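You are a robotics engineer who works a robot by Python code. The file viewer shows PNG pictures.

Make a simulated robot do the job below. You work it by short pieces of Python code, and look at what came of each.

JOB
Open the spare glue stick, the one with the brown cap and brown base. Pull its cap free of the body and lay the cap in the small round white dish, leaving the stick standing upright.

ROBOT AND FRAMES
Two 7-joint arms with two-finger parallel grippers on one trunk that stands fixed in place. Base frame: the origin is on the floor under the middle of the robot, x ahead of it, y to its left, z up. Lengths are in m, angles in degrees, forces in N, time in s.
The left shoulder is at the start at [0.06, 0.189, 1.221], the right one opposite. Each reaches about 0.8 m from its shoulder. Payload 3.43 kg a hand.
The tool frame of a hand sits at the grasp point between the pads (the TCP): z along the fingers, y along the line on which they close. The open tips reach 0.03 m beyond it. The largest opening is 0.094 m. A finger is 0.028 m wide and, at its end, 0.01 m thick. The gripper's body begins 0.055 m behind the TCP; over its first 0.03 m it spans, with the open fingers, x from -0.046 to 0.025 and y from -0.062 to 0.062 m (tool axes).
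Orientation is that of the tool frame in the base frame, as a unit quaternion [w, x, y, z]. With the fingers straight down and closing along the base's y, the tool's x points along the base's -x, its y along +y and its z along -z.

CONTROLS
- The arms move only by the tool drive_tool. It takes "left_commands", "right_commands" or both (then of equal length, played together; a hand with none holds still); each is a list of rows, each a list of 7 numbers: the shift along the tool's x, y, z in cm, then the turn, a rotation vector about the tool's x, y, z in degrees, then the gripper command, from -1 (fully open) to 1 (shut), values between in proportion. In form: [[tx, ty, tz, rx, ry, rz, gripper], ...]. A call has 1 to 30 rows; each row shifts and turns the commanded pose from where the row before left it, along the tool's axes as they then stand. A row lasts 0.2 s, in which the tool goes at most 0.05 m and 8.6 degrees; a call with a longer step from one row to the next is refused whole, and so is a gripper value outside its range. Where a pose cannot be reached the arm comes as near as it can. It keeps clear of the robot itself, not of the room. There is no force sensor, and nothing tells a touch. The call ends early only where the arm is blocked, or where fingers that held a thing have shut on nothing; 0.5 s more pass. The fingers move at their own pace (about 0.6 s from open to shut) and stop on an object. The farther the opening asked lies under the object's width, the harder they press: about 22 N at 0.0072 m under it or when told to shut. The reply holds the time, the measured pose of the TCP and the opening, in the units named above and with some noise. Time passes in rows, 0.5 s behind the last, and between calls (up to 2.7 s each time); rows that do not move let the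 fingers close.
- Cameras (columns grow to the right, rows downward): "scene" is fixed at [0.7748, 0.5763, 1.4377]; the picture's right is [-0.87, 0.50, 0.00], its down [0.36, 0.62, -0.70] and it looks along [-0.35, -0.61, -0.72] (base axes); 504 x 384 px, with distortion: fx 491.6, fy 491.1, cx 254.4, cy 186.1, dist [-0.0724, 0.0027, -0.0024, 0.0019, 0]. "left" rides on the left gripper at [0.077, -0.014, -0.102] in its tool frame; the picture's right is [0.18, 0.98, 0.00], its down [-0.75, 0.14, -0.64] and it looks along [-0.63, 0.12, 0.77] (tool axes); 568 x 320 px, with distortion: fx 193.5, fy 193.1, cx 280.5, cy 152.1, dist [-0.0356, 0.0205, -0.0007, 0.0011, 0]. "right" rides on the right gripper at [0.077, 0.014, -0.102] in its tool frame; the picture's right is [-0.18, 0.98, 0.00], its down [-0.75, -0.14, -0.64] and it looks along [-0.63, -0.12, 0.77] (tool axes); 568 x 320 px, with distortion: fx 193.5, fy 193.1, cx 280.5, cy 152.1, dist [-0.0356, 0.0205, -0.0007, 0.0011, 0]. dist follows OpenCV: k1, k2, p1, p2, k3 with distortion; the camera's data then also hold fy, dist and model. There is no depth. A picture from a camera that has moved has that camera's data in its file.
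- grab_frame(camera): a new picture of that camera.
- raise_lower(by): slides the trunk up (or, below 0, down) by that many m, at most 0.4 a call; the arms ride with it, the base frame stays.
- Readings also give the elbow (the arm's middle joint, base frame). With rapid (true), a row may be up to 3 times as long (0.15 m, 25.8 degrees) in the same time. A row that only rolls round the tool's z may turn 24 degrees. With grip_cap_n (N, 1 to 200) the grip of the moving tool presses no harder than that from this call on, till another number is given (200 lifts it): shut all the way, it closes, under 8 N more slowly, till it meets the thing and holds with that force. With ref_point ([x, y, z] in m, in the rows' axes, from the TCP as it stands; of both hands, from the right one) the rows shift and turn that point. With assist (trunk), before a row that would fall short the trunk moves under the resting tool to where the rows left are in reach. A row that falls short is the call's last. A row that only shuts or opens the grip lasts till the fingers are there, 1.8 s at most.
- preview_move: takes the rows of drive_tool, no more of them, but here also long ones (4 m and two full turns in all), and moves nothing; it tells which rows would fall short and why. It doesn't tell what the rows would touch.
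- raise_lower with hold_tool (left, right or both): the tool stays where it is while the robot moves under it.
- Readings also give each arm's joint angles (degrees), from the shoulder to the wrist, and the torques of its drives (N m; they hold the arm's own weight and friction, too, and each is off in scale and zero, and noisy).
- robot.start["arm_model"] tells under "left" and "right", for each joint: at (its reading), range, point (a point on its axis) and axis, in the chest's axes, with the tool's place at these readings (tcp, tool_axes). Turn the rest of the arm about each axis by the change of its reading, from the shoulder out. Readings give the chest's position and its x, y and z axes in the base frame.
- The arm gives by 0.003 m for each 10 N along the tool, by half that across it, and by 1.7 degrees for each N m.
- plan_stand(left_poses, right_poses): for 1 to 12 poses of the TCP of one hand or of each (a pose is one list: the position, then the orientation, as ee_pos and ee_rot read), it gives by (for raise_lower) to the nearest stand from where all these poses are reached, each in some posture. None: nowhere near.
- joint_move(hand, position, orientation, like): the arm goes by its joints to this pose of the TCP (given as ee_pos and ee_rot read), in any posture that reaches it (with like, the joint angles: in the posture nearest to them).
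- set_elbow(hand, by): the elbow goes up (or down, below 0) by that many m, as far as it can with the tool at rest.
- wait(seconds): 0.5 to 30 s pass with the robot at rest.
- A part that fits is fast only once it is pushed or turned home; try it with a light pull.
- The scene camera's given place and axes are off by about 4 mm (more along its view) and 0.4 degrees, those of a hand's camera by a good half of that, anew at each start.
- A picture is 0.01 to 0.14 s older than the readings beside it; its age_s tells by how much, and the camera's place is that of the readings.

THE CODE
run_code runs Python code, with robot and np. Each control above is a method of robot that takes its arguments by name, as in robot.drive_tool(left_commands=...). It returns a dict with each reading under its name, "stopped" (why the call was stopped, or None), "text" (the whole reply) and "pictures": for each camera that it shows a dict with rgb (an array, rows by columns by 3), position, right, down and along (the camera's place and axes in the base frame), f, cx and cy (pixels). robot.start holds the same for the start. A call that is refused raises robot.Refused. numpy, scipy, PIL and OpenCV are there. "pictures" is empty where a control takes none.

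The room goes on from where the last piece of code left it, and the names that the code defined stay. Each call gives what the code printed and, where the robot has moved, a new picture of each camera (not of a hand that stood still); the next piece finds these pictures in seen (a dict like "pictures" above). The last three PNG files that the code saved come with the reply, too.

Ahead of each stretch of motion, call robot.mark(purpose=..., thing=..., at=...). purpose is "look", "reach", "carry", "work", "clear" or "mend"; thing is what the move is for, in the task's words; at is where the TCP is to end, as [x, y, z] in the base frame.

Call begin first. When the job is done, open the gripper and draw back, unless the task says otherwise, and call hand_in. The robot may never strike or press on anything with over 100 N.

Request:
begin()

```text
The code runs in /workdir/runs/start0.
time_s: 0.0
left_ee_pos: [0.3923, 0.3185, 1.0024]
left_ee_rot: [-0.001, 0.0, 1.0, 0.0]
left_gripper_width: 0.094
left_joint angles: [21.3, 23.6, 27.5, 103.7, 0.0, 25.2, -21.3]
left_joint torques: [0.27, -13.27, -11.01, -2.84, -0.06, 0.02, 0.03]
left_elbow: [0.2534, 0.2672, 1.4386]
right_ee_pos: [0.462, -0.0397, 1.001]
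right_ee_rot: [0.0, 0.0, 1.0, 0.0]
right_gripper_width: 0.0939
right_joint angles: [-20.3, 28.8, 34.3, 79.2, 0.0, 37.6, 20.3]
right_joint torques: [-0.44, -11.37, -9.65, -2.61, 0.11, 0.31, -0.09]
right_elbow: [0.2794, -0.1067, 1.3991]
trunk travel left (down, up): [-0.793, 0.197]
chest position: [0.0016, 0.0015, 1.2198]
chest axes: [[1.0, -0.0002, -0.0018], [0.0002, 1.0, -0.0008], [0.0018, 0.0008, 1.0]]
at 0 s; pictures: scene, right, left
```

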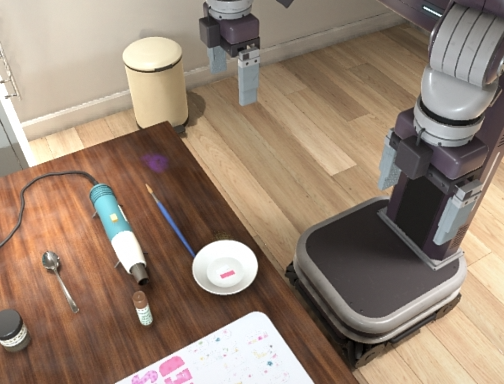

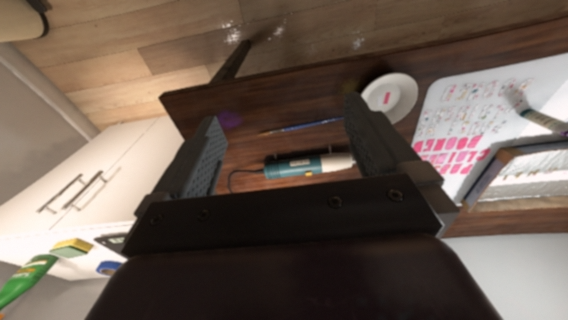

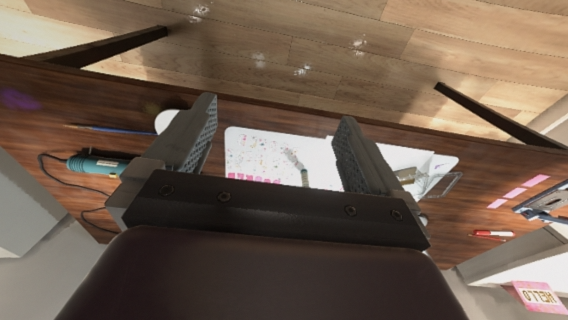

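```python
from PIL import Image
import cv2
s=robot.start
print({k:v for k,v in s.items() if k!='pictures'})
P=s['pictures']
for c,p in P.items():
    print(c,{k:v for k,v in p.items() if k!='rgb'})
def crop(p,box,sc,name):
    im=Image.fromarray(p['rgb']).crop(box)
    im.resize((im.width*sc,im.height*sc),Image.BICUBIC).save(name)
crop(P['scene'],(0,0,504,384),3,'a.png')
crop(P['scene'],(110,270,180,340),14,'b.png')
crop(P['right'],(0,0,568,320),3,'c.png')
```

```text
{'stopped': None, 'text': 'time_s: 0.0\nleft_ee_pos: [0.3923, 0.3185, 1.0024]\nleft_ee_rot: [-0.001, 0.0, 1.0, 0.0]\nleft_gripper_width: 0.094\nleft_joint angles: [21.3, 23.6, 27.5, 103.7, 0.0, 25.2, -21.3]\nleft_joint torques: [0.27, -13.27, -11.01, -2.84, -0.06, 0.02, 0.03]\nleft_elbow: [0.2534, 0.2672, 1.4386]\nright_ee_pos: [0.462, -0.0397, 1.001]\nright_ee_rot: [0.0, 0.0, 1.0, 0.0]\nright_gripper_width: 0.0939\nright_joint angles: [-20.3, 28.8, 34.3, 79.2, 0.0, 37.6, 20.3]\nright_joint torques: [-0.44, -11.37, -9.65, -2.61, 0.11, 0.31, -0.09]\nright_elbow: [0.2794, -0.1067, 1.3991]\ntrunk travel left (down, up): [-0.793, 0.197]\nchest position: [0.0016, 0.0015, 1.2198]\nchest axes: [[1.0, -0.0002, -0.0018], [0.0002, 1.0, -0.0008], [0.0018, 0.0008, 1.0]]', 'time_s': 0.0, 'left_ee_pos': [0.3923, 0.3185, 1.0024], 'left_ee_rot': [-0.001, 0.0, 1.0, 0.0], 'left_gripper_width': 0.094, 'left_joint angles': [21.3, 23.6, 27.5, 103.7, 0.0, 25.2, -21.3], 'left_joint torques': [0.27, -13.27, -11.01, -2.84, -0.06, 0.02, 0.03], 'left_elbow': [0.2534, 0.2672, 1.4386], 'right_ee_pos': [0.462, -0.0397, 1.001], 'right_ee_rot': [0.0, 0.0, 1.0, 0.0], 'right_gripper_width': 0.0939, 'right_joint angles': [-20.3, 28.8, 34.3, 79.2, 0.0, 37.6, 20.3], 'right_joint torques': [-0.44, -11.37, -9.65, -2.61, 0.11, 0.31, -0.09], 'right_elbow':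 [0.2794, -0.1067, 1.3991], 'trunk travel left (down, up)': [-0.793, 0.197], 'chest position': [0.0016, 0.0015, 1.2198], 'chest axes': [[1.0, -0.0002, -0.0018], [0.0002, 1.0, -0.0008], [0.0018, 0.0008, 1.0]], 'arm_model': {'left': {'at': [21.29, 23.56, 27.51, 103.7, 0.03, 25.18, -21.33], 'range': [[-129.0, 129.0], [-18.0, 155.0], [-26.0, 95.0], [2.0, 147.0], [-164.0, 164.0], [-115.0, 55.0], [-172.0, 172.0]], 'point': [[0.058, 0.1879, -0.0993], [0.0579, 0.1878, 0.0007], [0.1167, 0.2107, 0.1463], [0.252, 0.2634, 0.2194], [0.3157, 0.2882, 0.156], [0.389, 0.3168, -0.0102], [0.3892, 0.3169, -0.0802]], 'axis': [[-0.0018, -0.0008, 1.0], [-0.363, 0.9318, 0.0002], [-0.363, 0.9318, 0.0002], [-0.363, 0.9318, 0.0002], [-0.3987, -0.1555, 0.9038], [-0.3634, 0.9316, 0.0], [-0.0025, -0.0009, 1.0]], 'slides': [False, False, False, False, False, False, False], 'tcp': [0.3895, 0.317, -0.2152], 'tool_axes': [[-1.0, 0.0003, -0.0025], [0.0003, 1.0, 0.0009], [0.0025, 0.0009, -1.0]]}, 'right': {'at': [-20.26, 28.84, 34.32, 79.17, -0.01, 37.62, 20.28], 'range': [[-129.0, 129.0], [-18.0, 155.0], [-26.0, 95.0], [2.0, 147.0], [-164.0, 164.0], [-115.0, 55.0], [-172.0, 172.0]], 'point': [[0.058, -0.1898, -0.0997], [0.0579, -0.1899, 0.0003], [0.1294, -0.1635, 0.1396], [0.277, -0.109, 0.1806], [0.3524, -0.0811, 0.1334], [0.4581, -0.0421, -0.0119], [0.4583, -0.042, -0.0819]], 'axis': [[0.0018, 0.0008, -1.0], [-0.3464, 0.9381, 0.0002], [-0.3464, 0.9381, 0.0002], [-0.3464, 0.9381, 0.0002], [0.5746, 0.2123, -0.7904], [-0.3465, 0.938, 0.0], [0.0026, 0.001, -1.0]], 'slides': [False, False, False, False, False, False, False], 'tcp': [0.4586, -0.0419, -0.2169], 'tool_axes': [[-1.0, 0.0001, -0.0026], [0.0001, 1.0, 0.001], [0.0026, 0.001, -1.0]]}}}
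scene {'position': array([0.7748, 0.5763, 1.4377]), 'right': array([-0.866,  0.5  ,  0.   ]), 'down': array([ 0.3577,  0.6196, -0.6987]), 'along': array([-0.3493, -0.6051, -0.7154]), 'f': 491.6, 'cx': 254.4, 'cy': 186.1, 'fy': 491.1, 'dist': array([-0.0724,  0.0027, -0.0024,  0.0019,  0.    ]), 'model': 'radial', 'age_s': 0.023}
right {'position': array([ 0.3854, -0.0259,  1.1035]), 'right': array([ 1.851e-01,  9.828e-01, -5.000e-04]), 'down': array([ 0.7536, -0.1416,  0.642 ]), 'along': array([ 0.6308, -0.1192, -0.7667]), 'f': 193.5, 'cx': 280.5, 'cy': 152.1, 'fy': 193.1, 'dist': array([-0.0356,  0.0205, -0.0007,  0.0011,  0.    ]), 'model': 'radial', 'age_s': 0.021}
left {'position': array([0.3163, 0.3045, 1.105 ]), 'right': array([-0.1854,  0.9827, -0.0013]), 'down': array([0.7533, 0.143 , 0.6419]), 'along': array([ 0.631 ,  0.1181, -0.7667]), 'f': 193.5, 'cx': 280.5, 'cy': 152.1, 'fy': 193.1, 'dist': array([-0.0356,  0.0205, -0.0007,  0.0011,  0.    ]), 'model': 'radial', 'age_s': 0.021}
at 0 s; pictures: a.png, b.png, c.png
```

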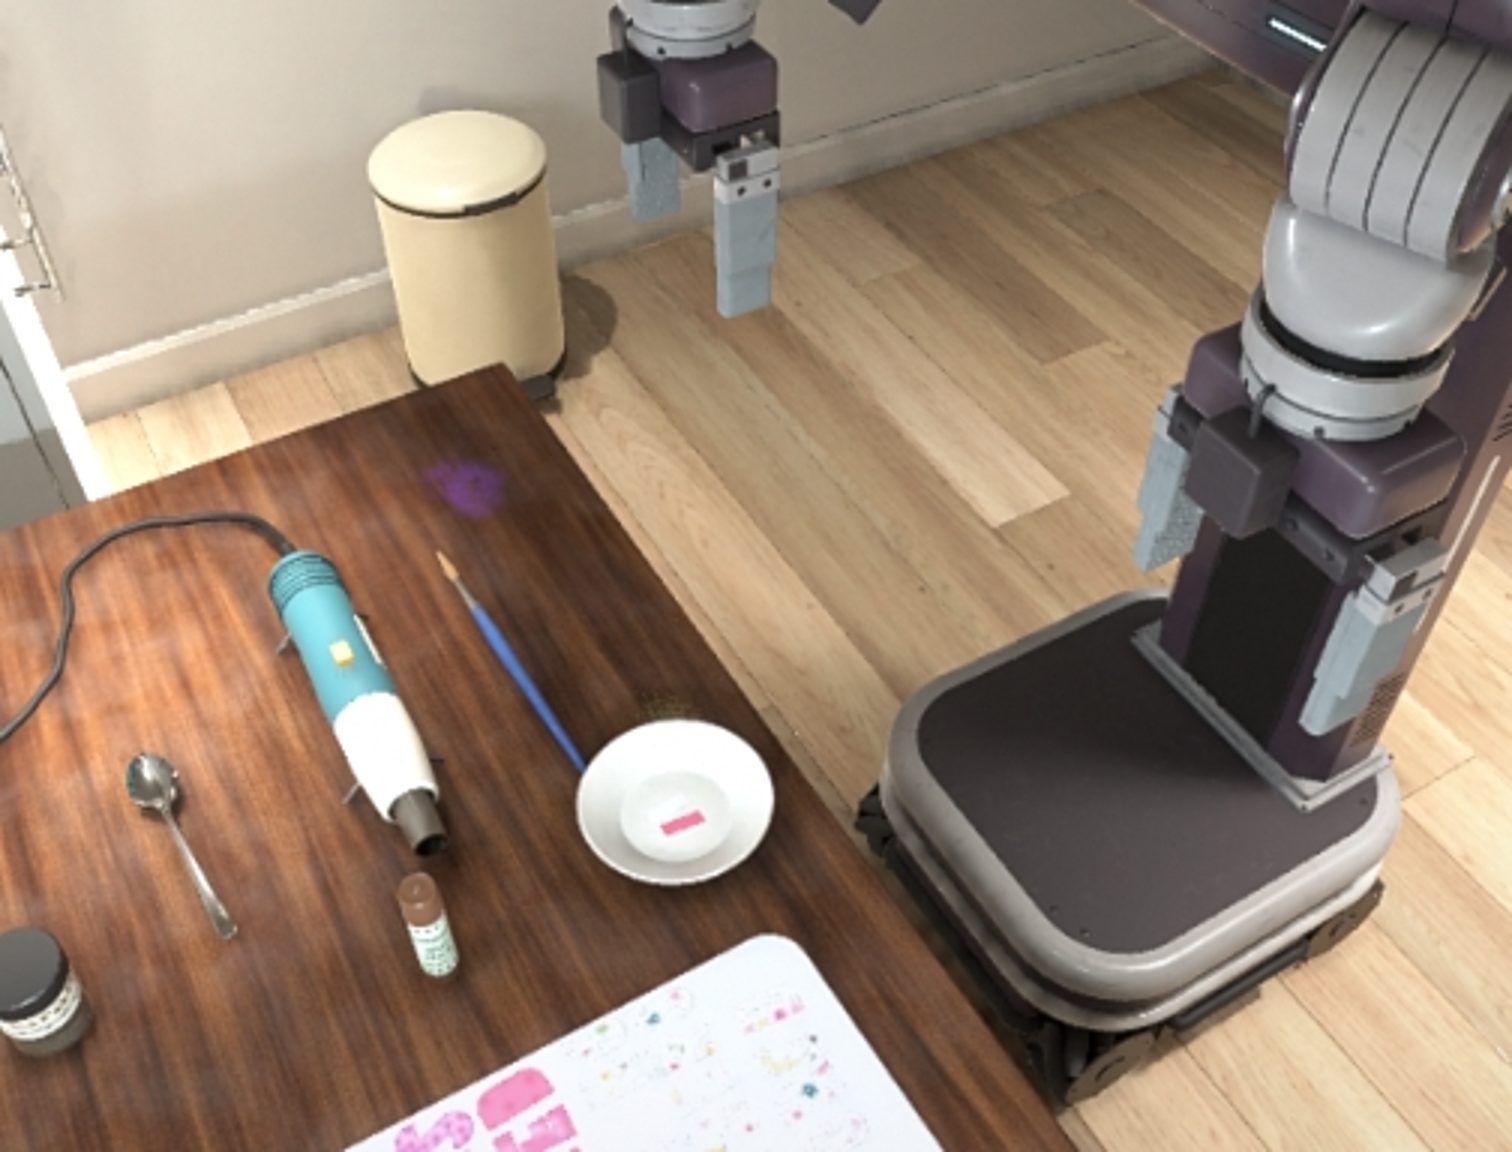

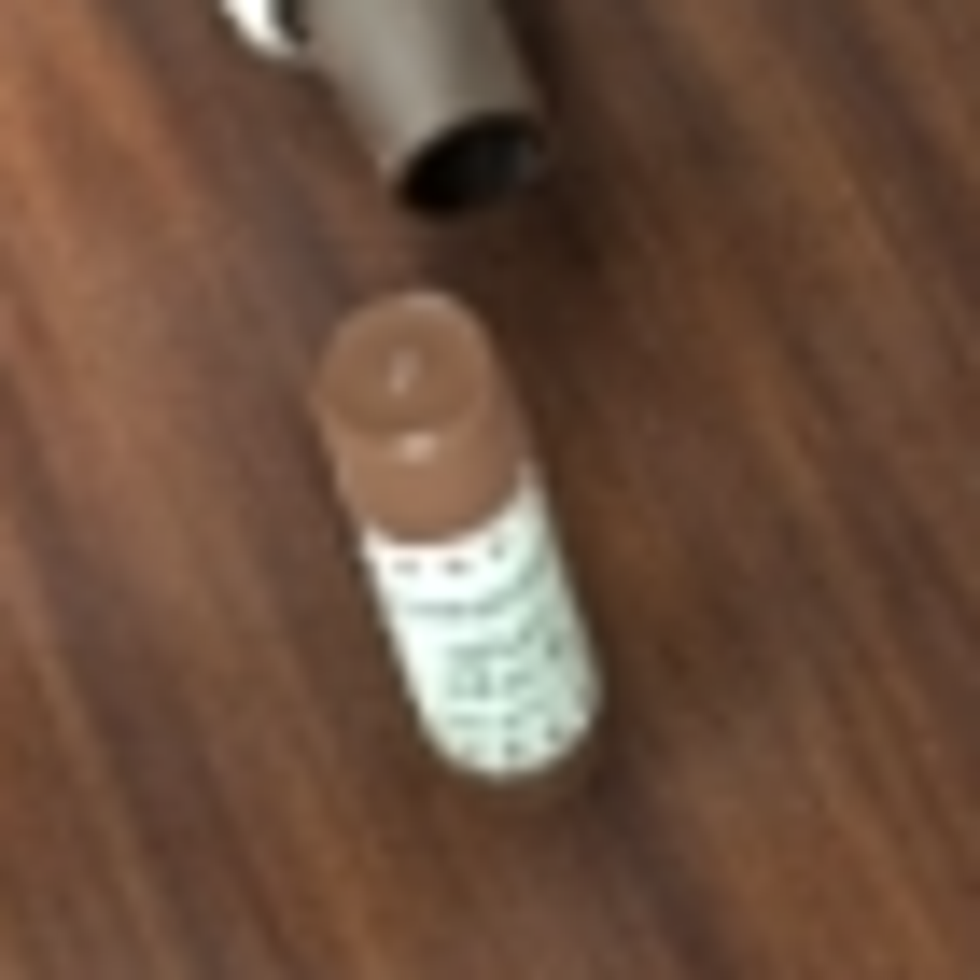

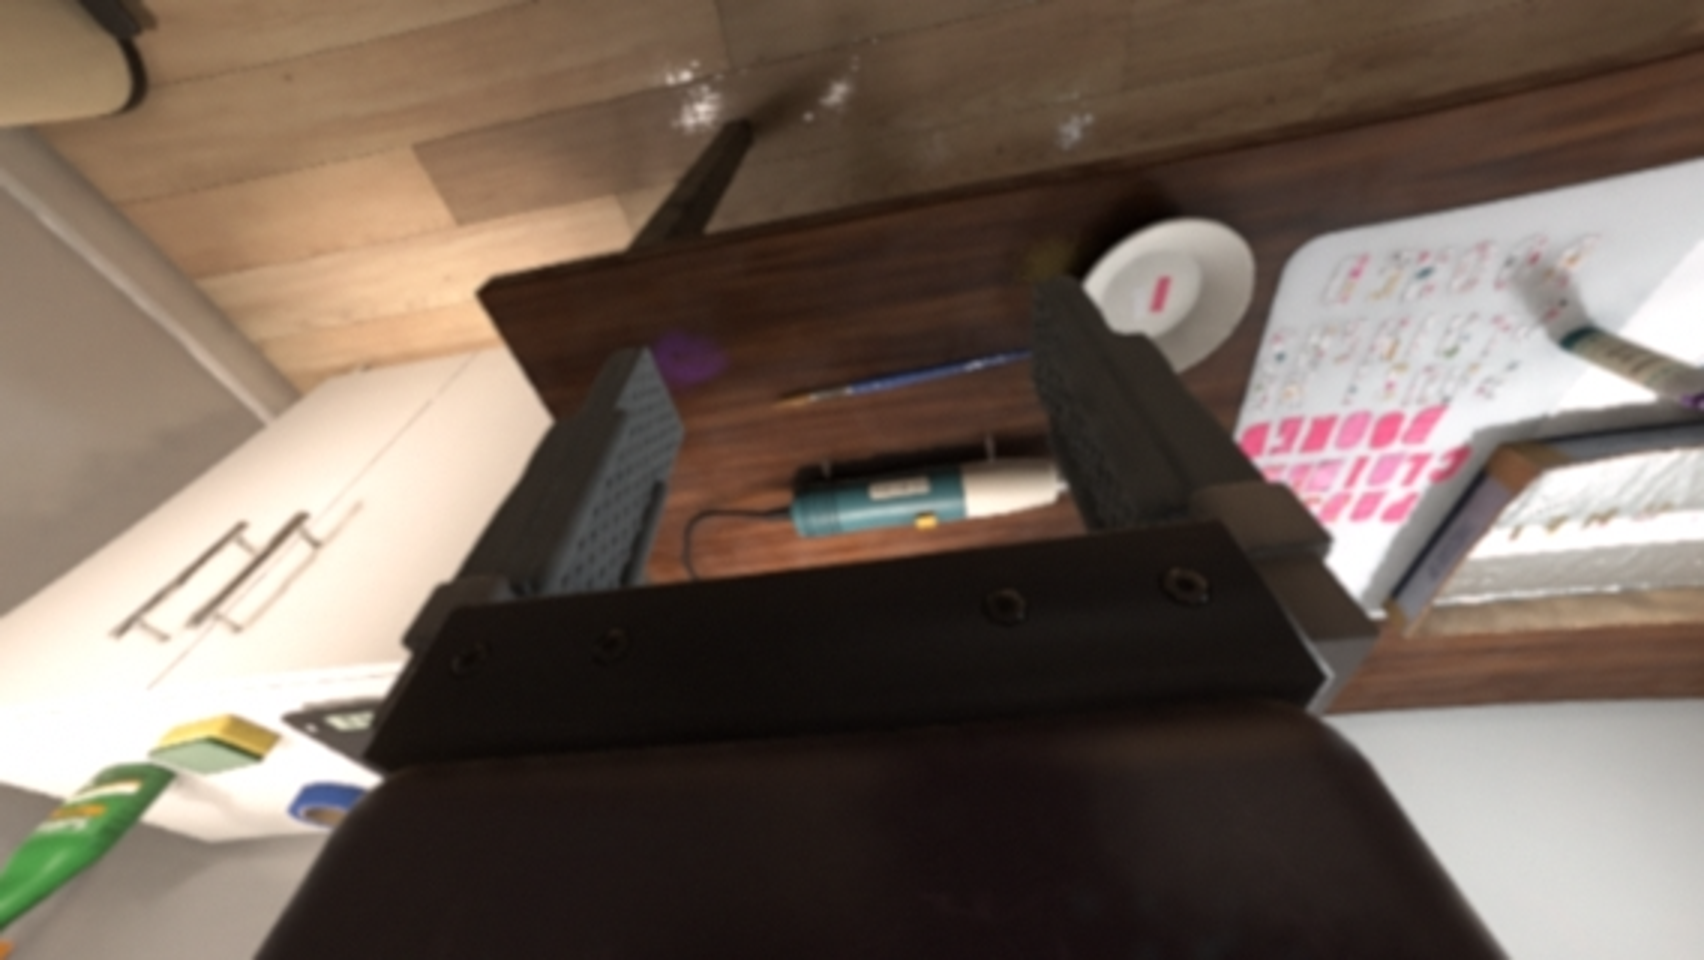

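```python
from scipy.spatial.transform import Rotation as Rot
def K(p): return np.array([[p['f'],0,p['cx']],[0,p['fy'],p['cy']],[0,0,1]])
def Rc(p): return np.array([p['right'],p['down'],p['along']])
def ray(p,u,v):
    n=cv2.undistortPoints(np.array([[[u,v]]],float),K(p),np.array(p['dist'],float))[0,0]
    d=Rc(p).T@np.array([n[0],n[1],1]); return np.array(p['position']),d/np.linalg.norm(d)
def onz(p,u,v,z):
    o,d=ray(p,u,v); return o+d*(z-o[2])/d[2]
def proj(p,X):
    X=np.atleast_2d(np.array(X,float)); Y=(X-p['position'])@Rc(p).T
    return cv2.projectPoints(Y,np.zeros(3),np.zeros(3),K(p),np.array(p['dist'],float))[0][:,0]
def tri(obs):
    A=np.zeros((3,3));b=np.zeros(3);rs=[]
    for p,u,v in obs:
        o,d=ray(p,u,v);M=np.eye(3)-np.outer(d,d);A+=M;b+=M@o;rs.append((o,M))
    X=np.linalg.solve(A,b); return X,[np.linalg.norm(M@(X-o)) for o,M in rs]
np.set_printoptions(precision=4,suppress=True)
S,Rr,L=P['scene'],P['right'],P['left']
def q(x): return (x+.5)/3-.5
print('pink',tri([(S,q(683),q(822)),(Rr,q(1160),q(294))]))
print('corner',tri([(S,q(503),q(363)),(Rr,q(478),q(292))]))
print('purple',tri([(S,q(468),q(486)),(Rr,q(682),q(358)),(L,19,99)]))
print('brush tip',tri([(S,q(438),q(551)),(Rr,q(775),q(405))]))
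print('switch',tri([(S,q(342),q(653)),(Rr,q(926),q(521))]))
crop(L,(0,0,568,320),3,'a.png')
crop(L,(200,100,480,240),6,'b.png')
crop(Rr,(400,40,568,240),6,'c.png')
```

```text
pink (array([0.5799, 0.1478, 0.7475]), [np.float64(1.5754272725619647e-05), np.float64(1.5754272725746983e-05)])
corner (array([ 0.5002, -0.2993,  0.7354]), [np.float64(0.0009604630914407406), np.float64(0.0009604630914408322)])
purple (array([ 0.5764, -0.1799,  0.7385]), [np.float64(0.0008907266375179369), np.float64(0.0034383937839155216), np.float64(0.0026817289373162957)])
brush tip (array([ 0.6203, -0.122 ,  0.7465]), [np.float64(0.0006532167320288847), np.float64(0.0006532167320289684)])
switch (array([ 0.7108, -0.0225,  0.7969]), [np.float64(0.0006657932750761325), np.float64(0.0006657932750761795)])
at 0 s; pictures: a.png, b.png, c.png
```

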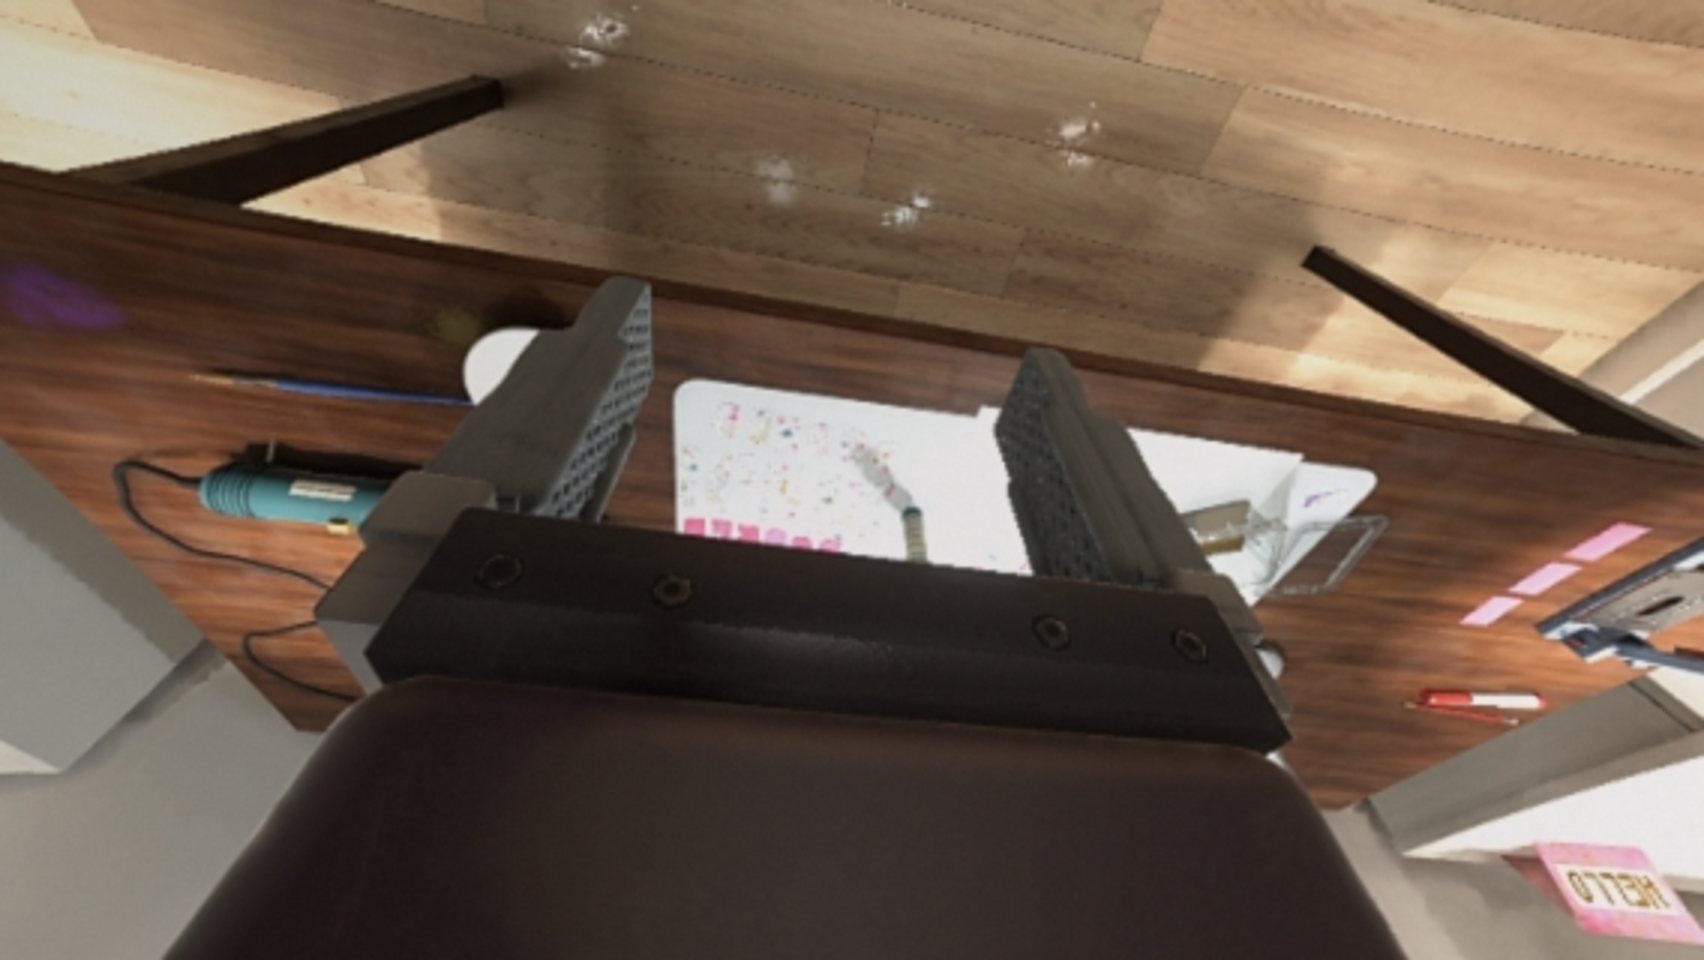

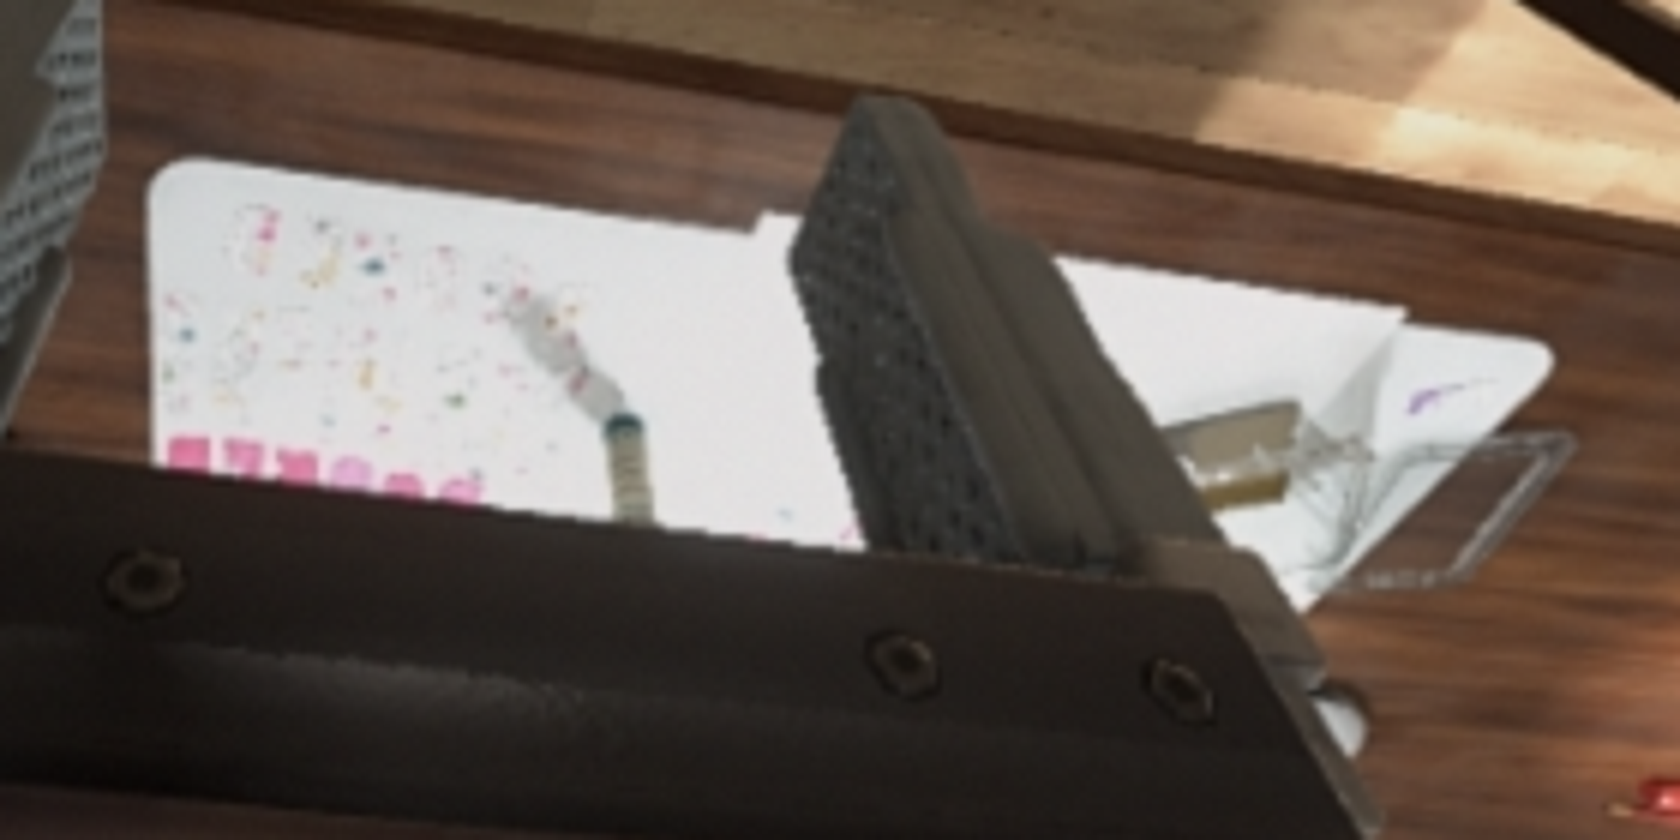

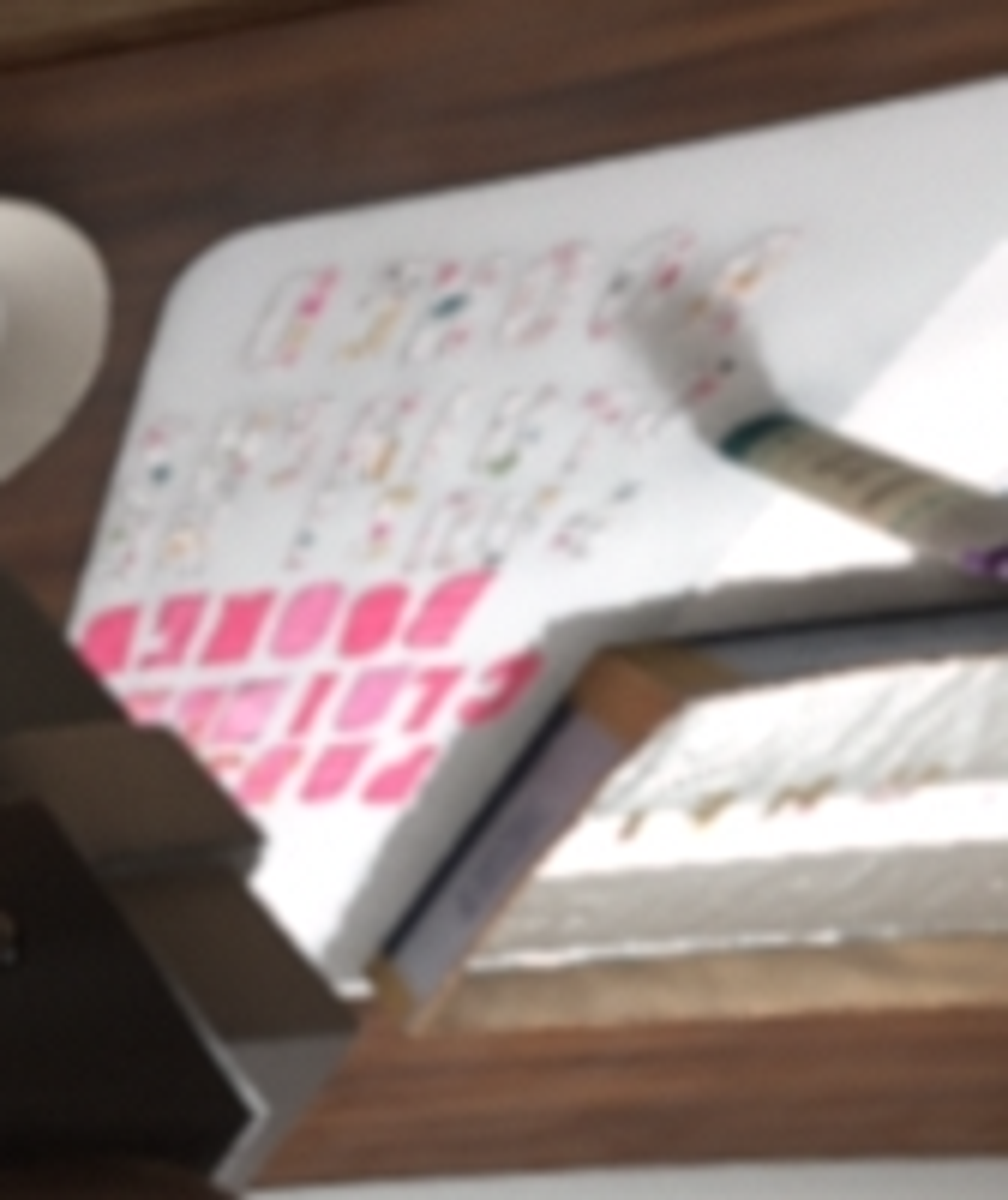

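```python
def cq(box,sc): return lambda x,y:(box[0]+(x+.5)/sc-.5, box[1]+(y+.5)/sc-.5)
l6=cq((200,100),6); r6=cq((400,40),6); s14=cq((110,270),14); s3=cq((0,0),3)
print('teal dot',tri([(S,*s3(810,1090)),(L,*l6(374,265)),(Rr,*r6(449,305))]))
print('teal dot2',tri([(S,*s3(654,1019)),(L,*l6(187,333)),(Rr,*r6(160,474))]))
print('other stick base',tri([(L,*l6(623,415)),(Rr,*r6(745,428))]))
zt=0.74
for z in (0.74,0.745): print('base',z,onz(S,*s14(525,745),z))
for z in (0.81,0.82,0.83,0.84): print('top',z,onz(S,*s14(405,362),z))
print('dish rim',[onz(S,*s3(*x),0.77) for x in [(577,802),(774,800),(676,719),(676,885)]])
print('nozzle',onz(S,*s14(470,165),0.77))
print('jar',onz(S,*s3(45,1020),0.74))
print('spoon',onz(S,*s3(230,935),0.745),onz(S,*s3(150,770),0.745))
print('frame',[onz(Rr,*r6(*x),0.745) for x in [(590,650),(370,970),(1000,600)]])
print('purple tip',[onz(Rr,*r6(985,560),z) for z in (0.8,0.82,0.84)])
# top view
def topview(p,z,name):
    xs=np.arange(1.1,0.4,-0.001); ys=np.arange(0.7,-0.35,-0.001)
    X,Y=np.meshgrid(xs,ys,indexing='ij'); pts=np.stack([X,Y,X*0+z],-1).reshape(-1,3)
    uv=proj(p,pts).reshape(len(xs),len(ys),2).astype(np.float32)
    im=cv2.remap(p['rgb'],uv[...,0],uv[...,1],cv2.INTER_CUBIC)
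    for x in np.arange(0.5,1.1,0.1):
        r=int(round((1.1-x)*1000)); cv2.line(im,(0,r),(1049,r),(0,255,0),1); cv2.putText(im,'%.1f'%x,(0,r),0,.5,(0,255,0))
    for y in np.arange(-.3,.7,0.1):
        r=int(round((.7-y)*1000)); cv2.line(im,(r,0),(r,699),(0,255,0),1); cv2.putText(im,'%.1f'%y,(r,12),0,.5,(0,255,0))
    Image.fromarray(im).save(name)
topview(S,.74,'a.png');topview(Rr,.74,'b.png');topview(L,.74,'c.png')
```

```text
teal dot (array([0.5982, 0.3144, 0.7422]), [np.float64(0.0012451269779351194), np.float64(0.00191873222282846), np.float64(0.001063892295534004)])
teal dot2 (array([0.6476, 0.2422, 0.7422]), [np.float64(0.0012723316862997538), np.float64(0.0015318910894238967), np.float64(0.0006233495745595933)])
other stick base (array([0.665 , 0.4319, 0.7404]), [np.float64(0.0024135688187829295), np.float64(0.002413568818782627)])
base 0.74 [0.7312 0.1625 0.74  ]
base 0.745 [0.7315 0.1654 0.745 ]
top 0.81 [0.7299 0.1556 0.81  ]
top 0.82 [0.7306 0.1623 0.82  ]
top 0.83 [0.7313 0.169  0.83  ]
top 0.84 [0.7321 0.1757 0.84  ]
dish rim [array([0.6305, 0.1213, 0.77  ]), array([0.5363, 0.1738, 0.77  ]), array([0.5567, 0.0972, 0.77  ]), array([0.6079, 0.1949, 0.77  ])]
nozzle [0.711  0.1077 0.77  ]
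jar [0.9244 0.0896 0.74  ]
spoon [0.8236 0.091  0.745 ] [ 0.8342 -0.0395  0.745 ]
frame [array([0.7641, 0.432 , 0.745 ]), array([0.9823, 0.4356, 0.745 ]), array([0.7636, 0.5566, 0.745 ])]
purple tip [array([0.6871, 0.4521, 0.8   ]), array([0.6672, 0.4206, 0.82  ]), array([0.6473, 0.3891, 0.84  ])]
at 0 s; pictures: a.png, b.png, c.png
```

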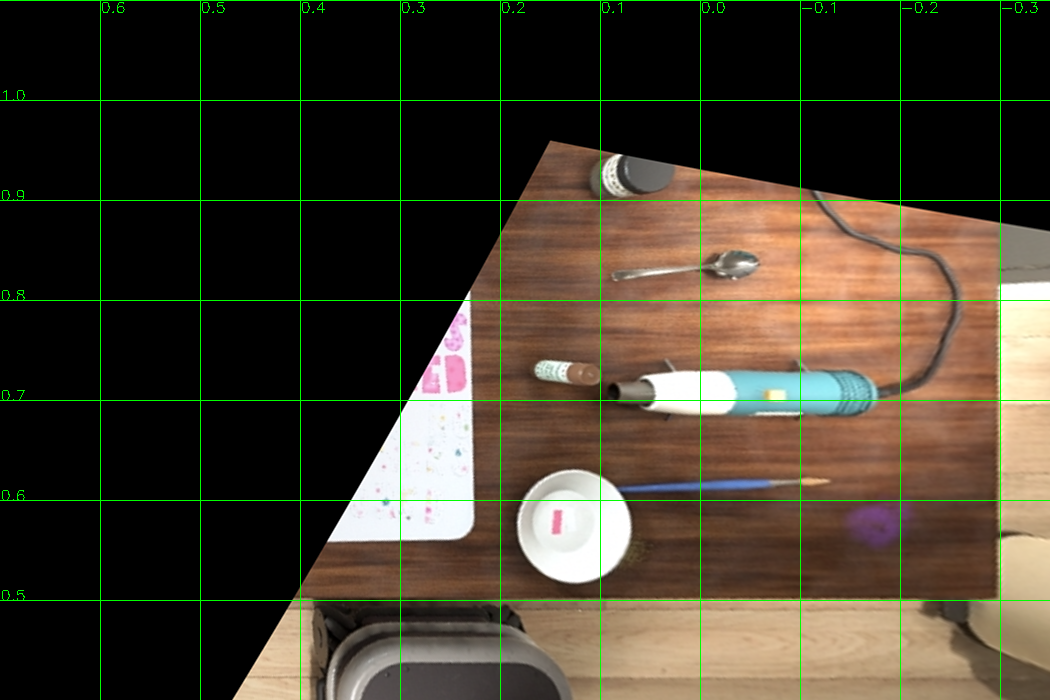

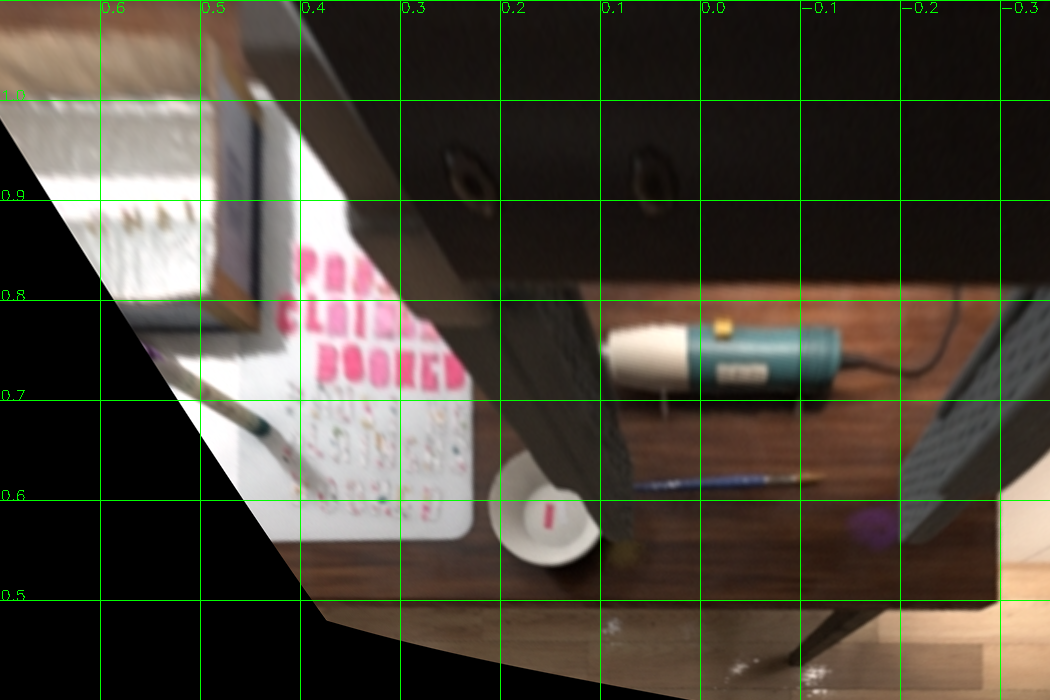

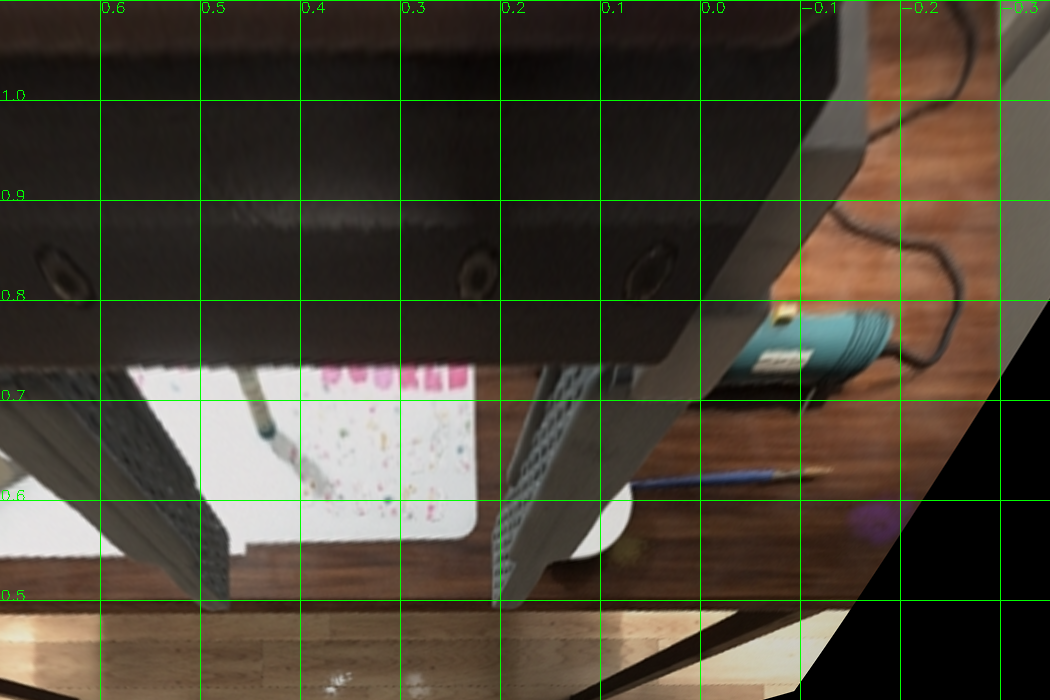

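```python
def ori(az,pitch,camup):
    a,t=np.radians([az,pitch]); z=np.array([np.cos(t)*np.cos(a),np.cos(t)*np.sin(a),-np.sin(t)])
    x=np.array([np.sin(t)*np.cos(a),np.sin(t)*np.sin(a),np.cos(t)])*(1 if camup else -1)
    return Rot.from_matrix(np.array([x,np.cross(z,x),z]).T)
def wq(R): x=R.as_quat(); return [float(x[3]),*map(float,x[:3])]
def qR(q): return Rot.from_quat([*q[1:],q[0]])
def pose(p,R): return [*map(float,p),*wq(R)]
def zax(R): return R.as_matrix()[:,2]
st=np.array([.731,.162,.772])
RL=ori(-35,25,True); pL=st-0.010*zax(RL)
RL2=ori(-65,25,True); m=np.array([.585,.14,.83]); pL2=m-0.010*zax(RL2)
RR=ori(50,70,False); pR=m+[0,0,.033]-0.03*zax(RR); pD=np.array([.582,.147,.755])-0.03*zax(RR)
print(robot.plan_stand(left_poses=[pose(pL,RL),pose(pL2,RL2)],right_poses=[pose(pR,RR),pose(pR+[0,0,.05],RR),pose(pD,RR)])['text'])
for pit in (20,30,45,60):
    R_=ori(28,pit,False)
    print(pit,robot.plan_stand(right_poses=[pose(st+[0,0,.04]-.02*zax(R_),R_)])['text'])
from scipy.optimize import least_squares
AM=s['arm_model']
def fk(h,qq):
    M=AM[h]; R=Rot.identity(); t=np.zeros(3); pts=[]
    for i in range(7):
        p=np.array(M['point'][i]); a=np.array(M['axis'][i]); pts.append(R.apply(p)+t)
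        Ri=Rot.from_rotvec(a/np.linalg.norm(a)*np.radians(qq[i]-M['at'][i]))
        t=t+R.apply(p-Ri.apply(p)); R=R*Ri
    return R.apply(M['tcp'])+t, R*Rot.from_matrix(np.array(M['tool_axes']).T),np.array(pts)
def ik(h,p,R,cz,q0):
    rg=np.array(AM[h]['range']); q0=np.array(q0,float)
    def f(qq):
        a,b,_=fk(h,qq); return np.r_[(a+[.0016,.0015,cz]-p)*100,(b*R.inv()).as_rotvec()*20,(qq-q0)*1e-3]
    r=least_squares(f,q0,bounds=(rg[:,0],rg[:,1])); return r.x.round(1),np.abs(r.fun[:6]).max().round(3)
for cz in (1.12,1.08,1.04,1.0):
    print(cz)
    for q0 in ([10,60,30,40,-60,-40,170],[10,60,30,40,60,-40,-150]):
        print(' L',ik('left',pL,RL,cz,q0),ik('left',pL2,RL2,cz,q0))
    print(' R',ik('right',pR+[0,0,.05],RR,cz,s['right_joint angles']),ik('right',pD,RR,cz,s['right_joint angles']))
fr=[robot.grab_frame(camera='scene')['pictures']['scene'] for _ in range(4)]
S0=dict(fr[0]); S0['rgb']=np.mean([f['rgb'] for f in fr],0).astype(np.uint8)
def overlay(p,box,sc,name,circ,gain=1):
    im=np.array(Image.fromarray(np.clip(p['rgb']*float(gain),0,255).astype(np.uint8)).crop(box).resize(((box[2]-box[0])*sc,(box[3]-box[1])*sc),Image.BICUBIC))
    a=np.linspace(0,2*np.pi,50)
    for c,r in circ:
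        uv=proj(p,np.array(c)+r*np.c_[np.cos(a),np.sin(a),0*a]); uv=(uv-box[:2]+.5)*sc-.5
        cv2.polylines(im,[uv.round().astype(np.int32)],True,(0,255,0),1)
    Image.fromarray(im).save(name)
overlay(S0,(110,270,180,340),14,'a.png',[([.731,.162,z],.01) for z in (.74,.748,.797,.82)])
overlay(S0,(180,225,270,310),10,'b.png',[([.582,.147,.77],.054),([.582,.147,.747],.03)])
```

```text
by: -0.2
20 by: -0.3
30 by: -0.3
45 by: None
60 by: None
1.12
 L (array([  2.6,  95. , -12.3,  73.2, -25.6, -43.8, 172. ]), np.float64(5.325)) (array([ 14.4,  80.5, -12.3, 103.9, -68.8, -63.3, 172. ]), np.float64(4.636))
 L (array([   9.4,   98.2,    3.1,   34.8,  -74.7,  -41.1, -132.4]), np.float64(0.001)) (array([  16. ,   65.7,   28.1,   57.6,  -95. ,  -64. , -148.1]), np.float64(0.001))
 R (array([-29.4,  53.9,  17.5,  47.2,  10.2,  43.2, -26.9]), np.float64(0.0)) (array([-30.2,  76.6,  15.3,  37. ,  12.3,  33. , -29.1]), np.float64(0.0))
1.08
 L (array([  2.7,  88.6, -12.3,  79.7, -25.8, -44.3, 172. ]), np.float64(5.26)) (array([ 14.4,  74.5, -12.3, 108.9, -68.4, -63.7, 172. ]), np.float64(5.024))
 L (array([   9.4,   86.2,    9.5,   42.7,  -72.2,  -41.7, -135.7]), np.float64(0.001)) (array([  16. ,   58.4,   29. ,   62.6,  -95.7,  -64.1, -146.5]), np.float64(0.001))
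 R (array([-29.4,  50.9,  15.7,  47.4,   9.4,  47.6, -25.8]), np.float64(0.0)) (array([-30.2,  69. ,  17.7,  40.8,  11.9,  34.3, -28.6]), np.float64(0.0))
1.04
 L (array([  2.5,  82.4, -12.3,  85.1, -25.5, -44. , 172. ]), np.float64(5.257)) (array([ 14.3,  68.6, -12.3, 113.5, -67.8, -64. , 172. ]), np.float64(5.531))
 L (array([   9.4,   77.1,   12.7,   48.7,  -72. ,  -41.8, -135.9]), np.float64(0.001)) (array([  16. ,   51.8,   29. ,   66.9,  -96.8,  -64.4, -144.1]), np.float64(0.0))
 R (array([-29.4,  49.1,  13.2,  46.5,   8.7,  52.8, -24.8]), np.float64(0.0)) (array([-30.2,  62.9,  18.5,  43.8,  11.2,  36.6, -27.8]), np.float64(0.0))
1.0
 L (array([  2.2,  76.4, -12.3,  89.6, -24.7, -42.9, 172. ]), np.float64(5.304)) (array([ 14.2,  62.9, -12.3, 117.6, -67. , -64.3, 172. ]), np.float64(6.157))
 L (array([   9.4,   69.8,   14.1,   53.7,  -73.1,  -41.5, -134.5]), np.float64(0.001)) (array([  16. ,   46. ,   28.4,   70.4,  -98.2,  -64.8, -140.8]), np.float64(0.0))
 R (array([-29.4,  57.6, -12.2,  60.6,   8.4,  55. , -24.2]), np.float64(0.192)) (array([-30.2,  57.9,  18.3,  45.9,  10.5,  39.6, -26.8]), np.float64(0.0))
at 0 s; pictures: scene, a.png, b.png
```

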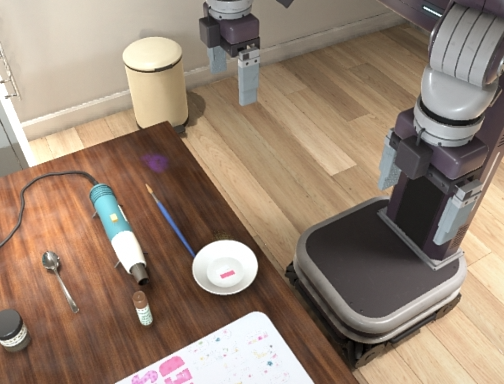

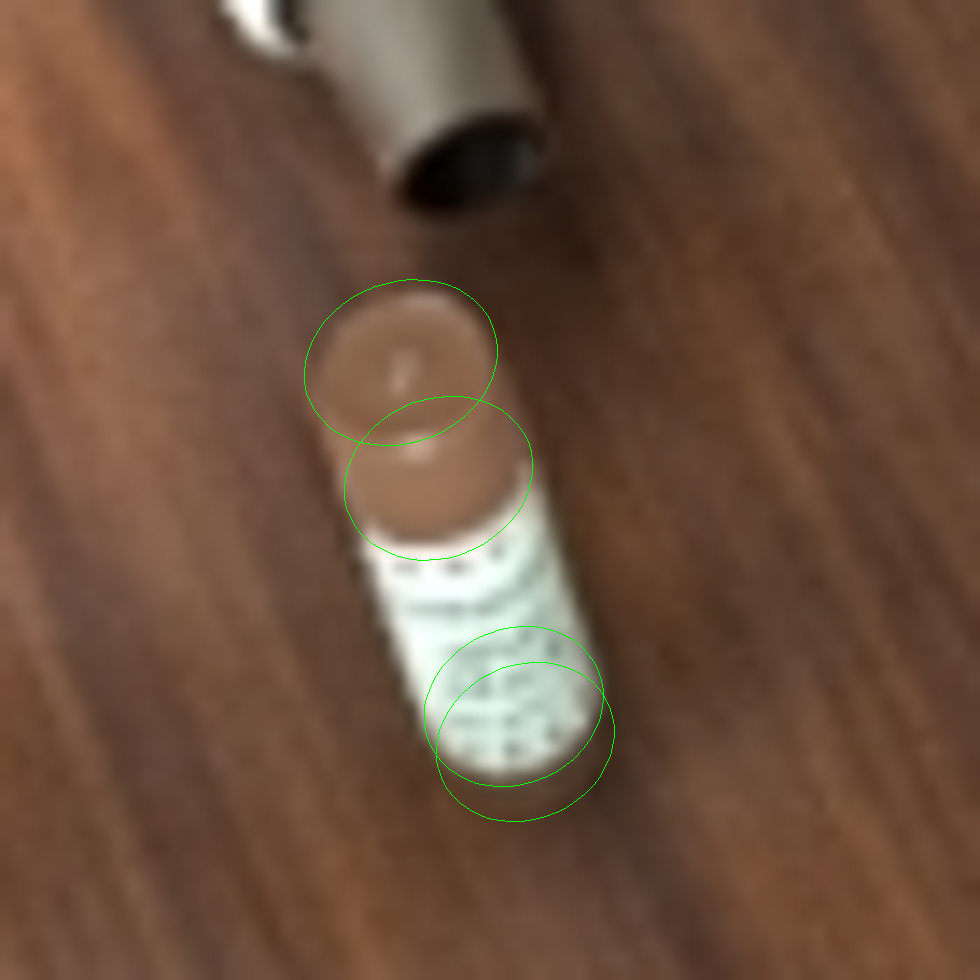

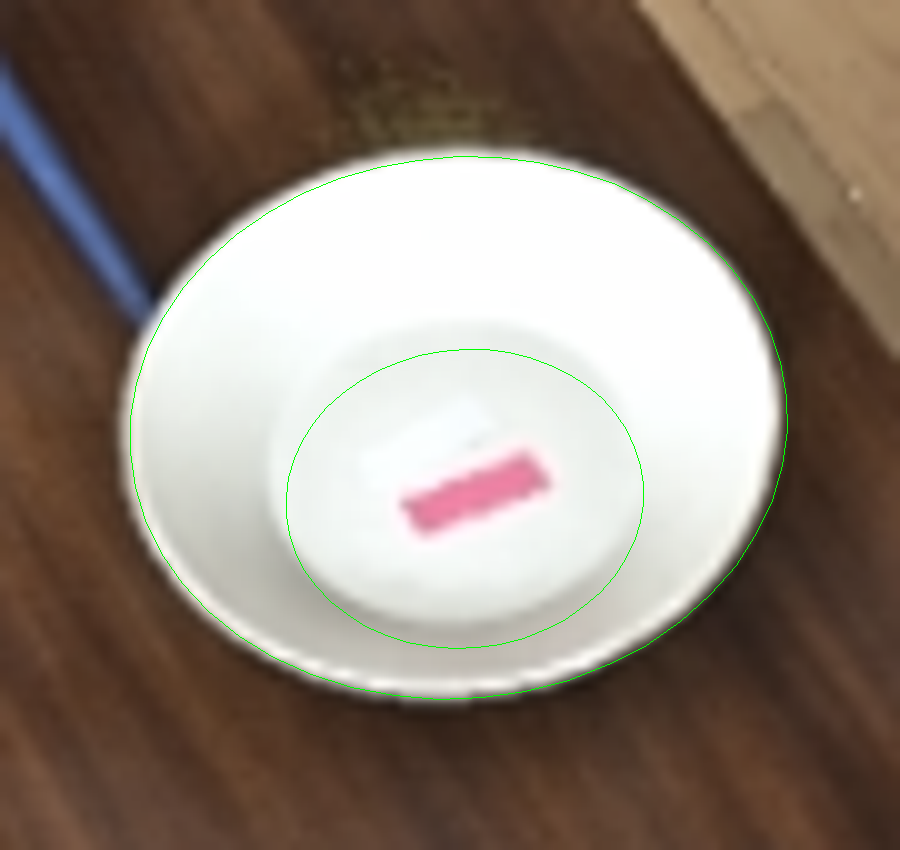

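```python
pre=pL-0.065*zax(RL)+[0,0,0.01]
qq,e=ik('left',pre,RL,1.06,[9.4,80,10,45,-72,-42,-135]); print(pre,qq,e)
q0=np.array(s['left_joint angles'])
for t in np.linspace(0,1,6): print(fk('left',q0+(qq-q0)*t)[0]+[0,0,1.22])
robot.mark(purpose='reach',thing='spare glue stick',at=list(map(float,pre)))
r=robot.joint_move(hand='left',position=list(map(float,pre+[0,0,.16])),orientation=wq(RL),like=list(map(float,qq)))
print(r['text'])
La=robot.grab_frame(camera='left')['pictures']['left']
crop(La,(0,0,568,320),3,'a.png')
```

```text
[0.6753 0.201  0.8137] [  14.3   64.1   20.9   62.6  -68.4  -47.7 -146.5] 0.0
[0.3893 0.317  1.0046]
[0.4746 0.3482 0.9889]
[0.5584 0.3485 0.9835]
[0.6265 0.318  0.9827]
[0.6672 0.2641 0.9811]
[0.6738 0.1994 0.9741]
time_s: 3.1
left_ee_pos: [0.6751, 0.2015, 0.9728]
left_ee_rot: [0.16, 0.805, -0.252, 0.513]
left_gripper_width: 0.094
left_joint angles: [14.3, 61.0, 26.5, 59.6, -68.4, -47.5, -146.4]
left_joint torques: [0.34, -19.99, -13.7, -3.81, 0.35, -1.23, -0.01]
left_elbow: [0.3507, 0.2632, 1.2741]
right_ee_pos: [0.4625, -0.0402, 1.0008]
right_ee_rot: [0.0, 0.0, 1.0, -0.001]
right_gripper_width: 0.0939
right_joint angles: [-20.3, 28.9, 34.3, 79.2, -0.1, 37.7, 20.3]
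right_joint torques: [-0.45, -11.35, -9.59, -2.76, 0.11, 0.32, -0.11]
right_elbow: [0.2781, -0.1065, 1.4023]
trunk travel left (down, up): [-0.793, 0.197]
chest position: [0.0019, 0.0016, 1.2205]
chest axes: [[1.0, 0.0, -0.0023], [0.0, 1.0, -0.0007], [0.0023, 0.0007, 1.0]]
at 3 s; pictures: scene, left, a.png
```

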